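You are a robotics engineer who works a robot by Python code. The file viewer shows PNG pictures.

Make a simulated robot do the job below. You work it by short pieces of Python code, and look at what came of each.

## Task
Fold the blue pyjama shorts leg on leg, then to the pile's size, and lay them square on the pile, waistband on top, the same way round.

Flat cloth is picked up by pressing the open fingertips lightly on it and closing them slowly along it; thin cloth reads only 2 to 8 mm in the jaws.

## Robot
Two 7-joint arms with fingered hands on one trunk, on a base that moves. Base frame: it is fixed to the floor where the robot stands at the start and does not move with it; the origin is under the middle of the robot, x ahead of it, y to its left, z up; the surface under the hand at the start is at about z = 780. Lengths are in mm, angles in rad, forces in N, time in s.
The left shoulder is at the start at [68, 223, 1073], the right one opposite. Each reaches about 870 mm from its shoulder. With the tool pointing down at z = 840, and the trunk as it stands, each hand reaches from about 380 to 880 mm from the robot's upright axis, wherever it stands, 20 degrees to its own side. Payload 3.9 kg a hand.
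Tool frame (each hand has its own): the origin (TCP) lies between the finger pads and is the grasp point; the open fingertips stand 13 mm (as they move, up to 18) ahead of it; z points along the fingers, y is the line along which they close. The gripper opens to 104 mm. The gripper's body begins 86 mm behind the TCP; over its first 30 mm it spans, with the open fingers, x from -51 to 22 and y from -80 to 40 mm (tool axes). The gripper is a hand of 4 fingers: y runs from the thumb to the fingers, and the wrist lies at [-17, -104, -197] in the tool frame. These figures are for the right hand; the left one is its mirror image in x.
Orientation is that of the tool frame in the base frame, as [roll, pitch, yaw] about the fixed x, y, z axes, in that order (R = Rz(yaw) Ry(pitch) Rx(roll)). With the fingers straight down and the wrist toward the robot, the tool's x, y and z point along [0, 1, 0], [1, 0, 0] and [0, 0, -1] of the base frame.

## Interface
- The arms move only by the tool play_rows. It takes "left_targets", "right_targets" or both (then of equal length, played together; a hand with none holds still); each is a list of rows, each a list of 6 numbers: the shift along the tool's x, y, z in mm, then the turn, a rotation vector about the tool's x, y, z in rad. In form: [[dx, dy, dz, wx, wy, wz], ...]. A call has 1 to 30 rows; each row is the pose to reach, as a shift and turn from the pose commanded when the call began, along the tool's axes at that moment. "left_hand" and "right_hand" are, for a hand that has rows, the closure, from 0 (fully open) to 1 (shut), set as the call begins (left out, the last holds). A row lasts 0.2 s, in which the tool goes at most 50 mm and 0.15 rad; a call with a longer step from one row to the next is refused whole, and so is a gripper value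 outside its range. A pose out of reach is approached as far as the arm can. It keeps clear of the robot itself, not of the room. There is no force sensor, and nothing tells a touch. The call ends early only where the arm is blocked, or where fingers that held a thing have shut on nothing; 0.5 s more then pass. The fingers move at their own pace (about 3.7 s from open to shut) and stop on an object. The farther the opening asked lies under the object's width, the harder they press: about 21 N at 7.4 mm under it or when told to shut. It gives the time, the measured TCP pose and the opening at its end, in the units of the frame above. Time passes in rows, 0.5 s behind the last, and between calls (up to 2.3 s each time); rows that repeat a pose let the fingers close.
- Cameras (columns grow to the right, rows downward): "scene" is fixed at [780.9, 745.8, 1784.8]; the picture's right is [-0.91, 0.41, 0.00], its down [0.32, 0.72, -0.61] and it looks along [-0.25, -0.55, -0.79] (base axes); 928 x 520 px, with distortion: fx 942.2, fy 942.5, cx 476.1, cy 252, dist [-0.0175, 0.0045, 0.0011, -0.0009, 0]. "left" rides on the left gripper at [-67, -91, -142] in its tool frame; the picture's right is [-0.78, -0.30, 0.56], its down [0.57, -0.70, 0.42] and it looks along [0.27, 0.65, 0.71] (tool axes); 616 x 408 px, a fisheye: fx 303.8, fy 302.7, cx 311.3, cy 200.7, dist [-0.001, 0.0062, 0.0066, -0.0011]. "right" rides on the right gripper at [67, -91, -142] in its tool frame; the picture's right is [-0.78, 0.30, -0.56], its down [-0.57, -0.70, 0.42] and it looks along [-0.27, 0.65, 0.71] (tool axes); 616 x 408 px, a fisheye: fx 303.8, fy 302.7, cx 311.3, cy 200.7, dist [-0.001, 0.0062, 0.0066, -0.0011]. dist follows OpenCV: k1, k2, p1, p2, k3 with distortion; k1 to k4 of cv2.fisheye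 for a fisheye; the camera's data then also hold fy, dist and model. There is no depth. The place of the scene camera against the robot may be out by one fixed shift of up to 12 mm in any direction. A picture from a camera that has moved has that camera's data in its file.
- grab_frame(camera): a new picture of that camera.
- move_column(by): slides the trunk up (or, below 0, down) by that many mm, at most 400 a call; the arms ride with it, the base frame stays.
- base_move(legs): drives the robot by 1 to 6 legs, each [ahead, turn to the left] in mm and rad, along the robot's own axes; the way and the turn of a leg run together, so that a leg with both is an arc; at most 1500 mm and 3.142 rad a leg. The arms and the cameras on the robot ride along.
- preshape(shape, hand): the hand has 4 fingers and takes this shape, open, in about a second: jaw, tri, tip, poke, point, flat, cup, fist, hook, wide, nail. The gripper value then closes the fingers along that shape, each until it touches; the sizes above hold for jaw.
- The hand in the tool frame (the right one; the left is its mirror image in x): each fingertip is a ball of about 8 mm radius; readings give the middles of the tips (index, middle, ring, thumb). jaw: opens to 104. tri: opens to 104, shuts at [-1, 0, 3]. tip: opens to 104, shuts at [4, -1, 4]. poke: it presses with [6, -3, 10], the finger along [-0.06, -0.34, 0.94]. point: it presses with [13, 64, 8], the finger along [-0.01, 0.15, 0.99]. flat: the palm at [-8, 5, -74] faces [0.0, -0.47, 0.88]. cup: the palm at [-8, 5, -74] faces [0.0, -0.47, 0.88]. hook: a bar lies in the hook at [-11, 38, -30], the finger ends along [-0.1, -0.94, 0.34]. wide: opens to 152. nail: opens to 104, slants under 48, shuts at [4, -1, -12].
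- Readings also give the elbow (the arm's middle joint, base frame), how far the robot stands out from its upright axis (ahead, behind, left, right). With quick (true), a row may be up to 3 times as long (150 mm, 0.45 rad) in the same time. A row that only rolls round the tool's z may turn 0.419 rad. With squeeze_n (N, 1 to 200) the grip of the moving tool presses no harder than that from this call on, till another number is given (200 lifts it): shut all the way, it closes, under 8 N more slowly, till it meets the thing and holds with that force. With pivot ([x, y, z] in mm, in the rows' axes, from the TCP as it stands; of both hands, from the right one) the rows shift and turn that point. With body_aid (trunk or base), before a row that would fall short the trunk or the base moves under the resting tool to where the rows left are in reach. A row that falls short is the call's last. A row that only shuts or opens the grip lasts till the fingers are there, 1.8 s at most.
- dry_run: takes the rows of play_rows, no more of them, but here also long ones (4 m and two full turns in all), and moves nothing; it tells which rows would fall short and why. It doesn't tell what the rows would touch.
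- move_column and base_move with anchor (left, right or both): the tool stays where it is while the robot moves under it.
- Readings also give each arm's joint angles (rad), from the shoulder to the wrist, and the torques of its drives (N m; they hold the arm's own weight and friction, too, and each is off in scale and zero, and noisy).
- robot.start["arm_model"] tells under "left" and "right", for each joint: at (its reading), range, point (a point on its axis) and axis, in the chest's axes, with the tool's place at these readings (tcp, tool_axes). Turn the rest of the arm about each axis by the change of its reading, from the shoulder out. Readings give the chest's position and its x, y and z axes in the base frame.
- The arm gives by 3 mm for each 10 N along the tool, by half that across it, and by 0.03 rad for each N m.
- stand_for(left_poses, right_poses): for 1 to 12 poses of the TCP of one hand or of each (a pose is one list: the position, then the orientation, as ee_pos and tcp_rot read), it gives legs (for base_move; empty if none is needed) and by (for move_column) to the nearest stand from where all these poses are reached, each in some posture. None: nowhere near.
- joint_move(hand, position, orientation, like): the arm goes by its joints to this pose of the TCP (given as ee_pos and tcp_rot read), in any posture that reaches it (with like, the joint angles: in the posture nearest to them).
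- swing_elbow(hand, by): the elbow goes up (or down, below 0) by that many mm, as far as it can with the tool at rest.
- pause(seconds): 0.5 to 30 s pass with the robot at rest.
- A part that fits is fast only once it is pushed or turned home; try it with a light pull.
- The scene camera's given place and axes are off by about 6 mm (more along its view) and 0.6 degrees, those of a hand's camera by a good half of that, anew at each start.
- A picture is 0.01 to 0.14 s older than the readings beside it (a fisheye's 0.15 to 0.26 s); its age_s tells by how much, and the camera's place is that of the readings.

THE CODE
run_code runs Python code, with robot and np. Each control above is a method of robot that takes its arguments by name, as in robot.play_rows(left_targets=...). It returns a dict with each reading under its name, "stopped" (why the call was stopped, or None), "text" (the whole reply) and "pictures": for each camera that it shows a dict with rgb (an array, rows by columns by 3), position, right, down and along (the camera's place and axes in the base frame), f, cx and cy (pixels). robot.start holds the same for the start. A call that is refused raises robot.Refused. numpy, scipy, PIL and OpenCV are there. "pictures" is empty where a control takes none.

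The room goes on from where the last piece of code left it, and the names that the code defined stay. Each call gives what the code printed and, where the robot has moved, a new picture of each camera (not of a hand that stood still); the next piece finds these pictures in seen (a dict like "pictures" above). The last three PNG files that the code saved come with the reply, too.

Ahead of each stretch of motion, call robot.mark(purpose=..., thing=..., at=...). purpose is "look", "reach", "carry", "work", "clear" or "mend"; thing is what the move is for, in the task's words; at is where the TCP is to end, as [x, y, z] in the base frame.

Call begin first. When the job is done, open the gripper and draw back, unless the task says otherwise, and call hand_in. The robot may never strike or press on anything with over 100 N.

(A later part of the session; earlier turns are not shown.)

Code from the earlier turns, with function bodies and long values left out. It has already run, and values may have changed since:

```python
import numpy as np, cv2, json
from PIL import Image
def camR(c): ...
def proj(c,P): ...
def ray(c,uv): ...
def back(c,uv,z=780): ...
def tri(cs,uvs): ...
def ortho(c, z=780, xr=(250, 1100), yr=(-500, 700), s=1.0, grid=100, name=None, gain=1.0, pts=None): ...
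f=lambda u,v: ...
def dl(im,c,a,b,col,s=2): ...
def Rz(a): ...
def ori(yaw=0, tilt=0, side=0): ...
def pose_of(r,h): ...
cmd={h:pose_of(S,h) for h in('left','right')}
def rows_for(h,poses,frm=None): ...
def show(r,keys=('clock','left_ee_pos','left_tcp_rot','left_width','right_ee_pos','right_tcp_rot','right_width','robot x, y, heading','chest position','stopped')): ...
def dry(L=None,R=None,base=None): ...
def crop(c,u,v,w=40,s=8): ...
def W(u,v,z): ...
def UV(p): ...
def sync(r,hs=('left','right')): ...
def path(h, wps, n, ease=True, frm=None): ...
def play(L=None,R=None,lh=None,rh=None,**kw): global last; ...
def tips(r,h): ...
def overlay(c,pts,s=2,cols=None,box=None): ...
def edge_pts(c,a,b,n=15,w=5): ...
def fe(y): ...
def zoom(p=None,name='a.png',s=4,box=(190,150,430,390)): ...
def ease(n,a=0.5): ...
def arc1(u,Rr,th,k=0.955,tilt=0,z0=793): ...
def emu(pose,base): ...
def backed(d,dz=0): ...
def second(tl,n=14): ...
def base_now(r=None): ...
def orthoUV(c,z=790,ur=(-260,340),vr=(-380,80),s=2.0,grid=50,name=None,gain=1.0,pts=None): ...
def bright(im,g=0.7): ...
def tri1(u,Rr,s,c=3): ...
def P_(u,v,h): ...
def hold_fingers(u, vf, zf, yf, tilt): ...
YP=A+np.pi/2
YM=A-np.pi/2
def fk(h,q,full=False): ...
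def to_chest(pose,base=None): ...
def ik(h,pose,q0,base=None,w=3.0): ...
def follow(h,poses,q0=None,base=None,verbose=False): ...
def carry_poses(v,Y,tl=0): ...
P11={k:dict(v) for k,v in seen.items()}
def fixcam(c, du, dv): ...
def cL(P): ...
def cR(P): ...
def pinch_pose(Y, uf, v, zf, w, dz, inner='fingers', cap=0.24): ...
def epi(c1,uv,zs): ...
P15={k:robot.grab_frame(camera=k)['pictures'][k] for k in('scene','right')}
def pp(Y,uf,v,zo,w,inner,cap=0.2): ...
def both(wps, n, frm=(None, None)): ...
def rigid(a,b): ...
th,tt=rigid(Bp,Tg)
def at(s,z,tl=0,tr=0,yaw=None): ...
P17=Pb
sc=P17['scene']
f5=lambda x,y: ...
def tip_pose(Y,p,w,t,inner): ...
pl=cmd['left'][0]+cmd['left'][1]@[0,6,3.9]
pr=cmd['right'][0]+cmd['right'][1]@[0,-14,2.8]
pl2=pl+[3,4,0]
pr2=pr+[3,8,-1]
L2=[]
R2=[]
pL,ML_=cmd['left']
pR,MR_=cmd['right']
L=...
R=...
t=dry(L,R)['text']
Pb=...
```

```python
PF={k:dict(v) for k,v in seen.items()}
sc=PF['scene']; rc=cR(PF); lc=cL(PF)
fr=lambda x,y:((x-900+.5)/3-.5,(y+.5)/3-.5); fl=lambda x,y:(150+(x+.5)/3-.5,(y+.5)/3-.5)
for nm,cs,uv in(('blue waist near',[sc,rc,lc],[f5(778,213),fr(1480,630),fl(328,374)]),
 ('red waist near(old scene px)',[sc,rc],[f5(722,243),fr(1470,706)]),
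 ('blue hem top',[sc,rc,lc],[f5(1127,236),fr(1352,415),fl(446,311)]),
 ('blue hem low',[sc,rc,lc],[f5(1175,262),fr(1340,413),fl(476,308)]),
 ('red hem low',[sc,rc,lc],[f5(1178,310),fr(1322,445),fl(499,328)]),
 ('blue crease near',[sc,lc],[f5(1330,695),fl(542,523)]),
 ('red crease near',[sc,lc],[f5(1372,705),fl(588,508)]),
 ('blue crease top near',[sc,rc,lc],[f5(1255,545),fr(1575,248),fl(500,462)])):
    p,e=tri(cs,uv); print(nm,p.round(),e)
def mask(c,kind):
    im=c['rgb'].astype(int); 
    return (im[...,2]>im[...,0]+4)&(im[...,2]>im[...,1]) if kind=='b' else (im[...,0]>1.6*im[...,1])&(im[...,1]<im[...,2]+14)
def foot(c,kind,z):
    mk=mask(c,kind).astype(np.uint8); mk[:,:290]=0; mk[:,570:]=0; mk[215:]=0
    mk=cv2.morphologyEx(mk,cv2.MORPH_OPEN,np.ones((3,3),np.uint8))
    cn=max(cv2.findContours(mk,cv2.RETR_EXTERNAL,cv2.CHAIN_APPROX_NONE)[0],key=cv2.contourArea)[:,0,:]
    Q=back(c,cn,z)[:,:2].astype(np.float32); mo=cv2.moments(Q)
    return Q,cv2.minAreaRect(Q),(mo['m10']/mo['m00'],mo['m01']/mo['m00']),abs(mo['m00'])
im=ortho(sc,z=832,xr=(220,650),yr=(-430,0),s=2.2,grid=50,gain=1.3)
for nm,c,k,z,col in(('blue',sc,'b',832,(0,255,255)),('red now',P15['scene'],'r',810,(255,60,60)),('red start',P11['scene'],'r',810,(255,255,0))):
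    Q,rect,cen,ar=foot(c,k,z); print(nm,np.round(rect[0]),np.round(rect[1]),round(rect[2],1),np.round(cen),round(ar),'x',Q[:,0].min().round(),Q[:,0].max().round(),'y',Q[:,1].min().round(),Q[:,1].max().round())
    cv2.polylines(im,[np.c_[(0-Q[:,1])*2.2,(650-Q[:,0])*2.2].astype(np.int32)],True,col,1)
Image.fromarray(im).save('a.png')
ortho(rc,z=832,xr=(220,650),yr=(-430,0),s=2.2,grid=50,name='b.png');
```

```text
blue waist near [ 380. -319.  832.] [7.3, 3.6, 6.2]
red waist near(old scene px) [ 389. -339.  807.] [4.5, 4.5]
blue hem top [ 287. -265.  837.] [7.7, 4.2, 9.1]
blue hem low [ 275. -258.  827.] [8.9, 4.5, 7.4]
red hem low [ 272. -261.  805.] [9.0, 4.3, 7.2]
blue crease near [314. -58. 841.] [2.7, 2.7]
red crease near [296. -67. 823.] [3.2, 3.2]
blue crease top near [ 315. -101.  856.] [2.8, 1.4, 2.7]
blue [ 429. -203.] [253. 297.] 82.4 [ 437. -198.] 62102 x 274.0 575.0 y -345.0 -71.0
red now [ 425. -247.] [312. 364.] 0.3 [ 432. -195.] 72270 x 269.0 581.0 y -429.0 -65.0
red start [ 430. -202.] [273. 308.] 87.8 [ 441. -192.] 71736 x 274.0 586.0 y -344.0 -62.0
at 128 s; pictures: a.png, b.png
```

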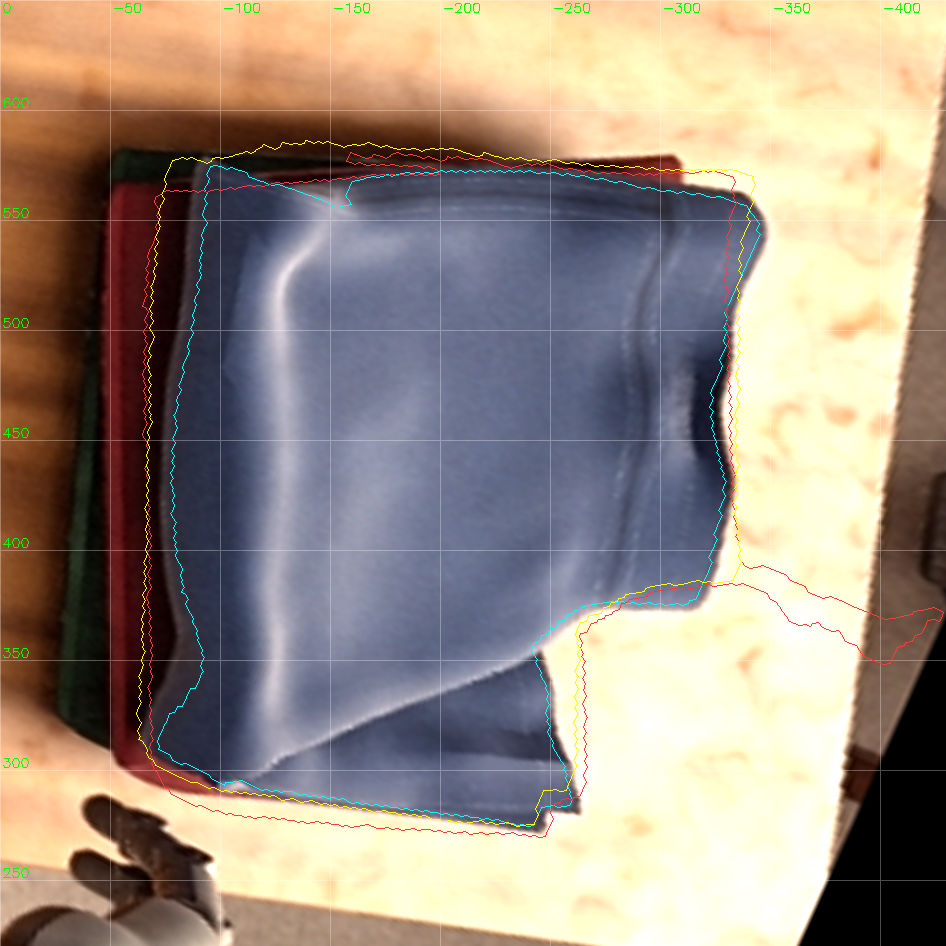

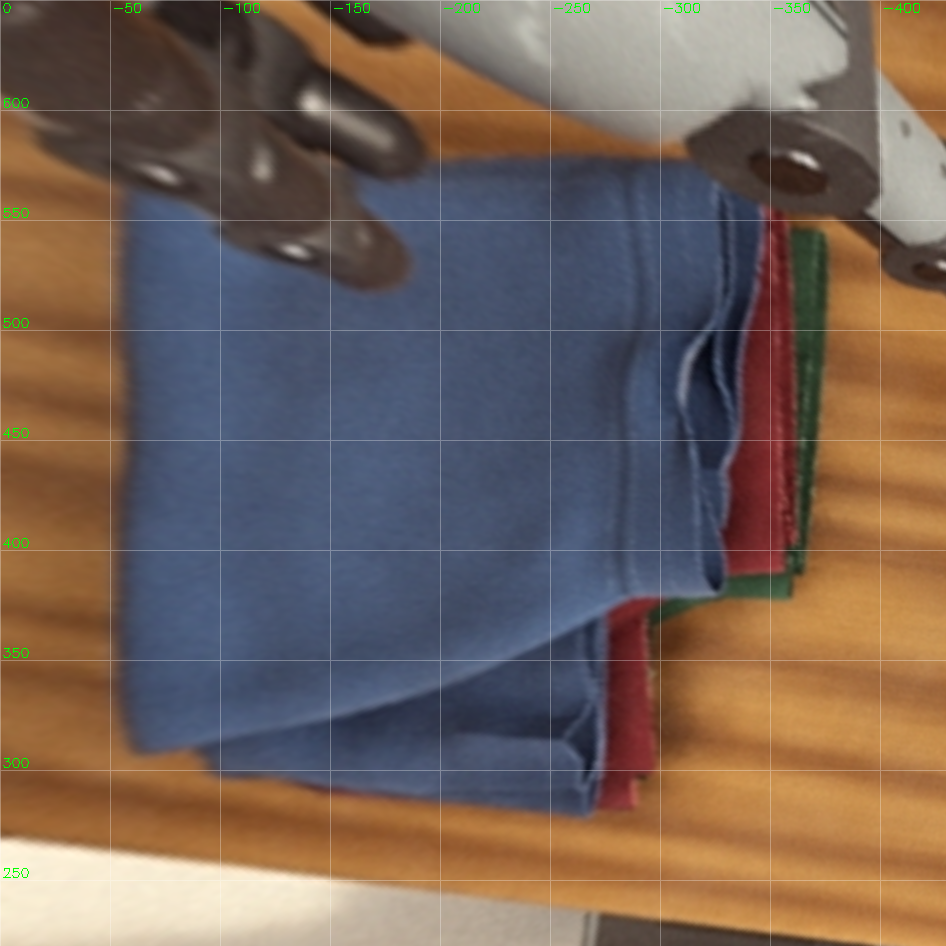

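Request:
hand_in()

```text
Handed in.
```

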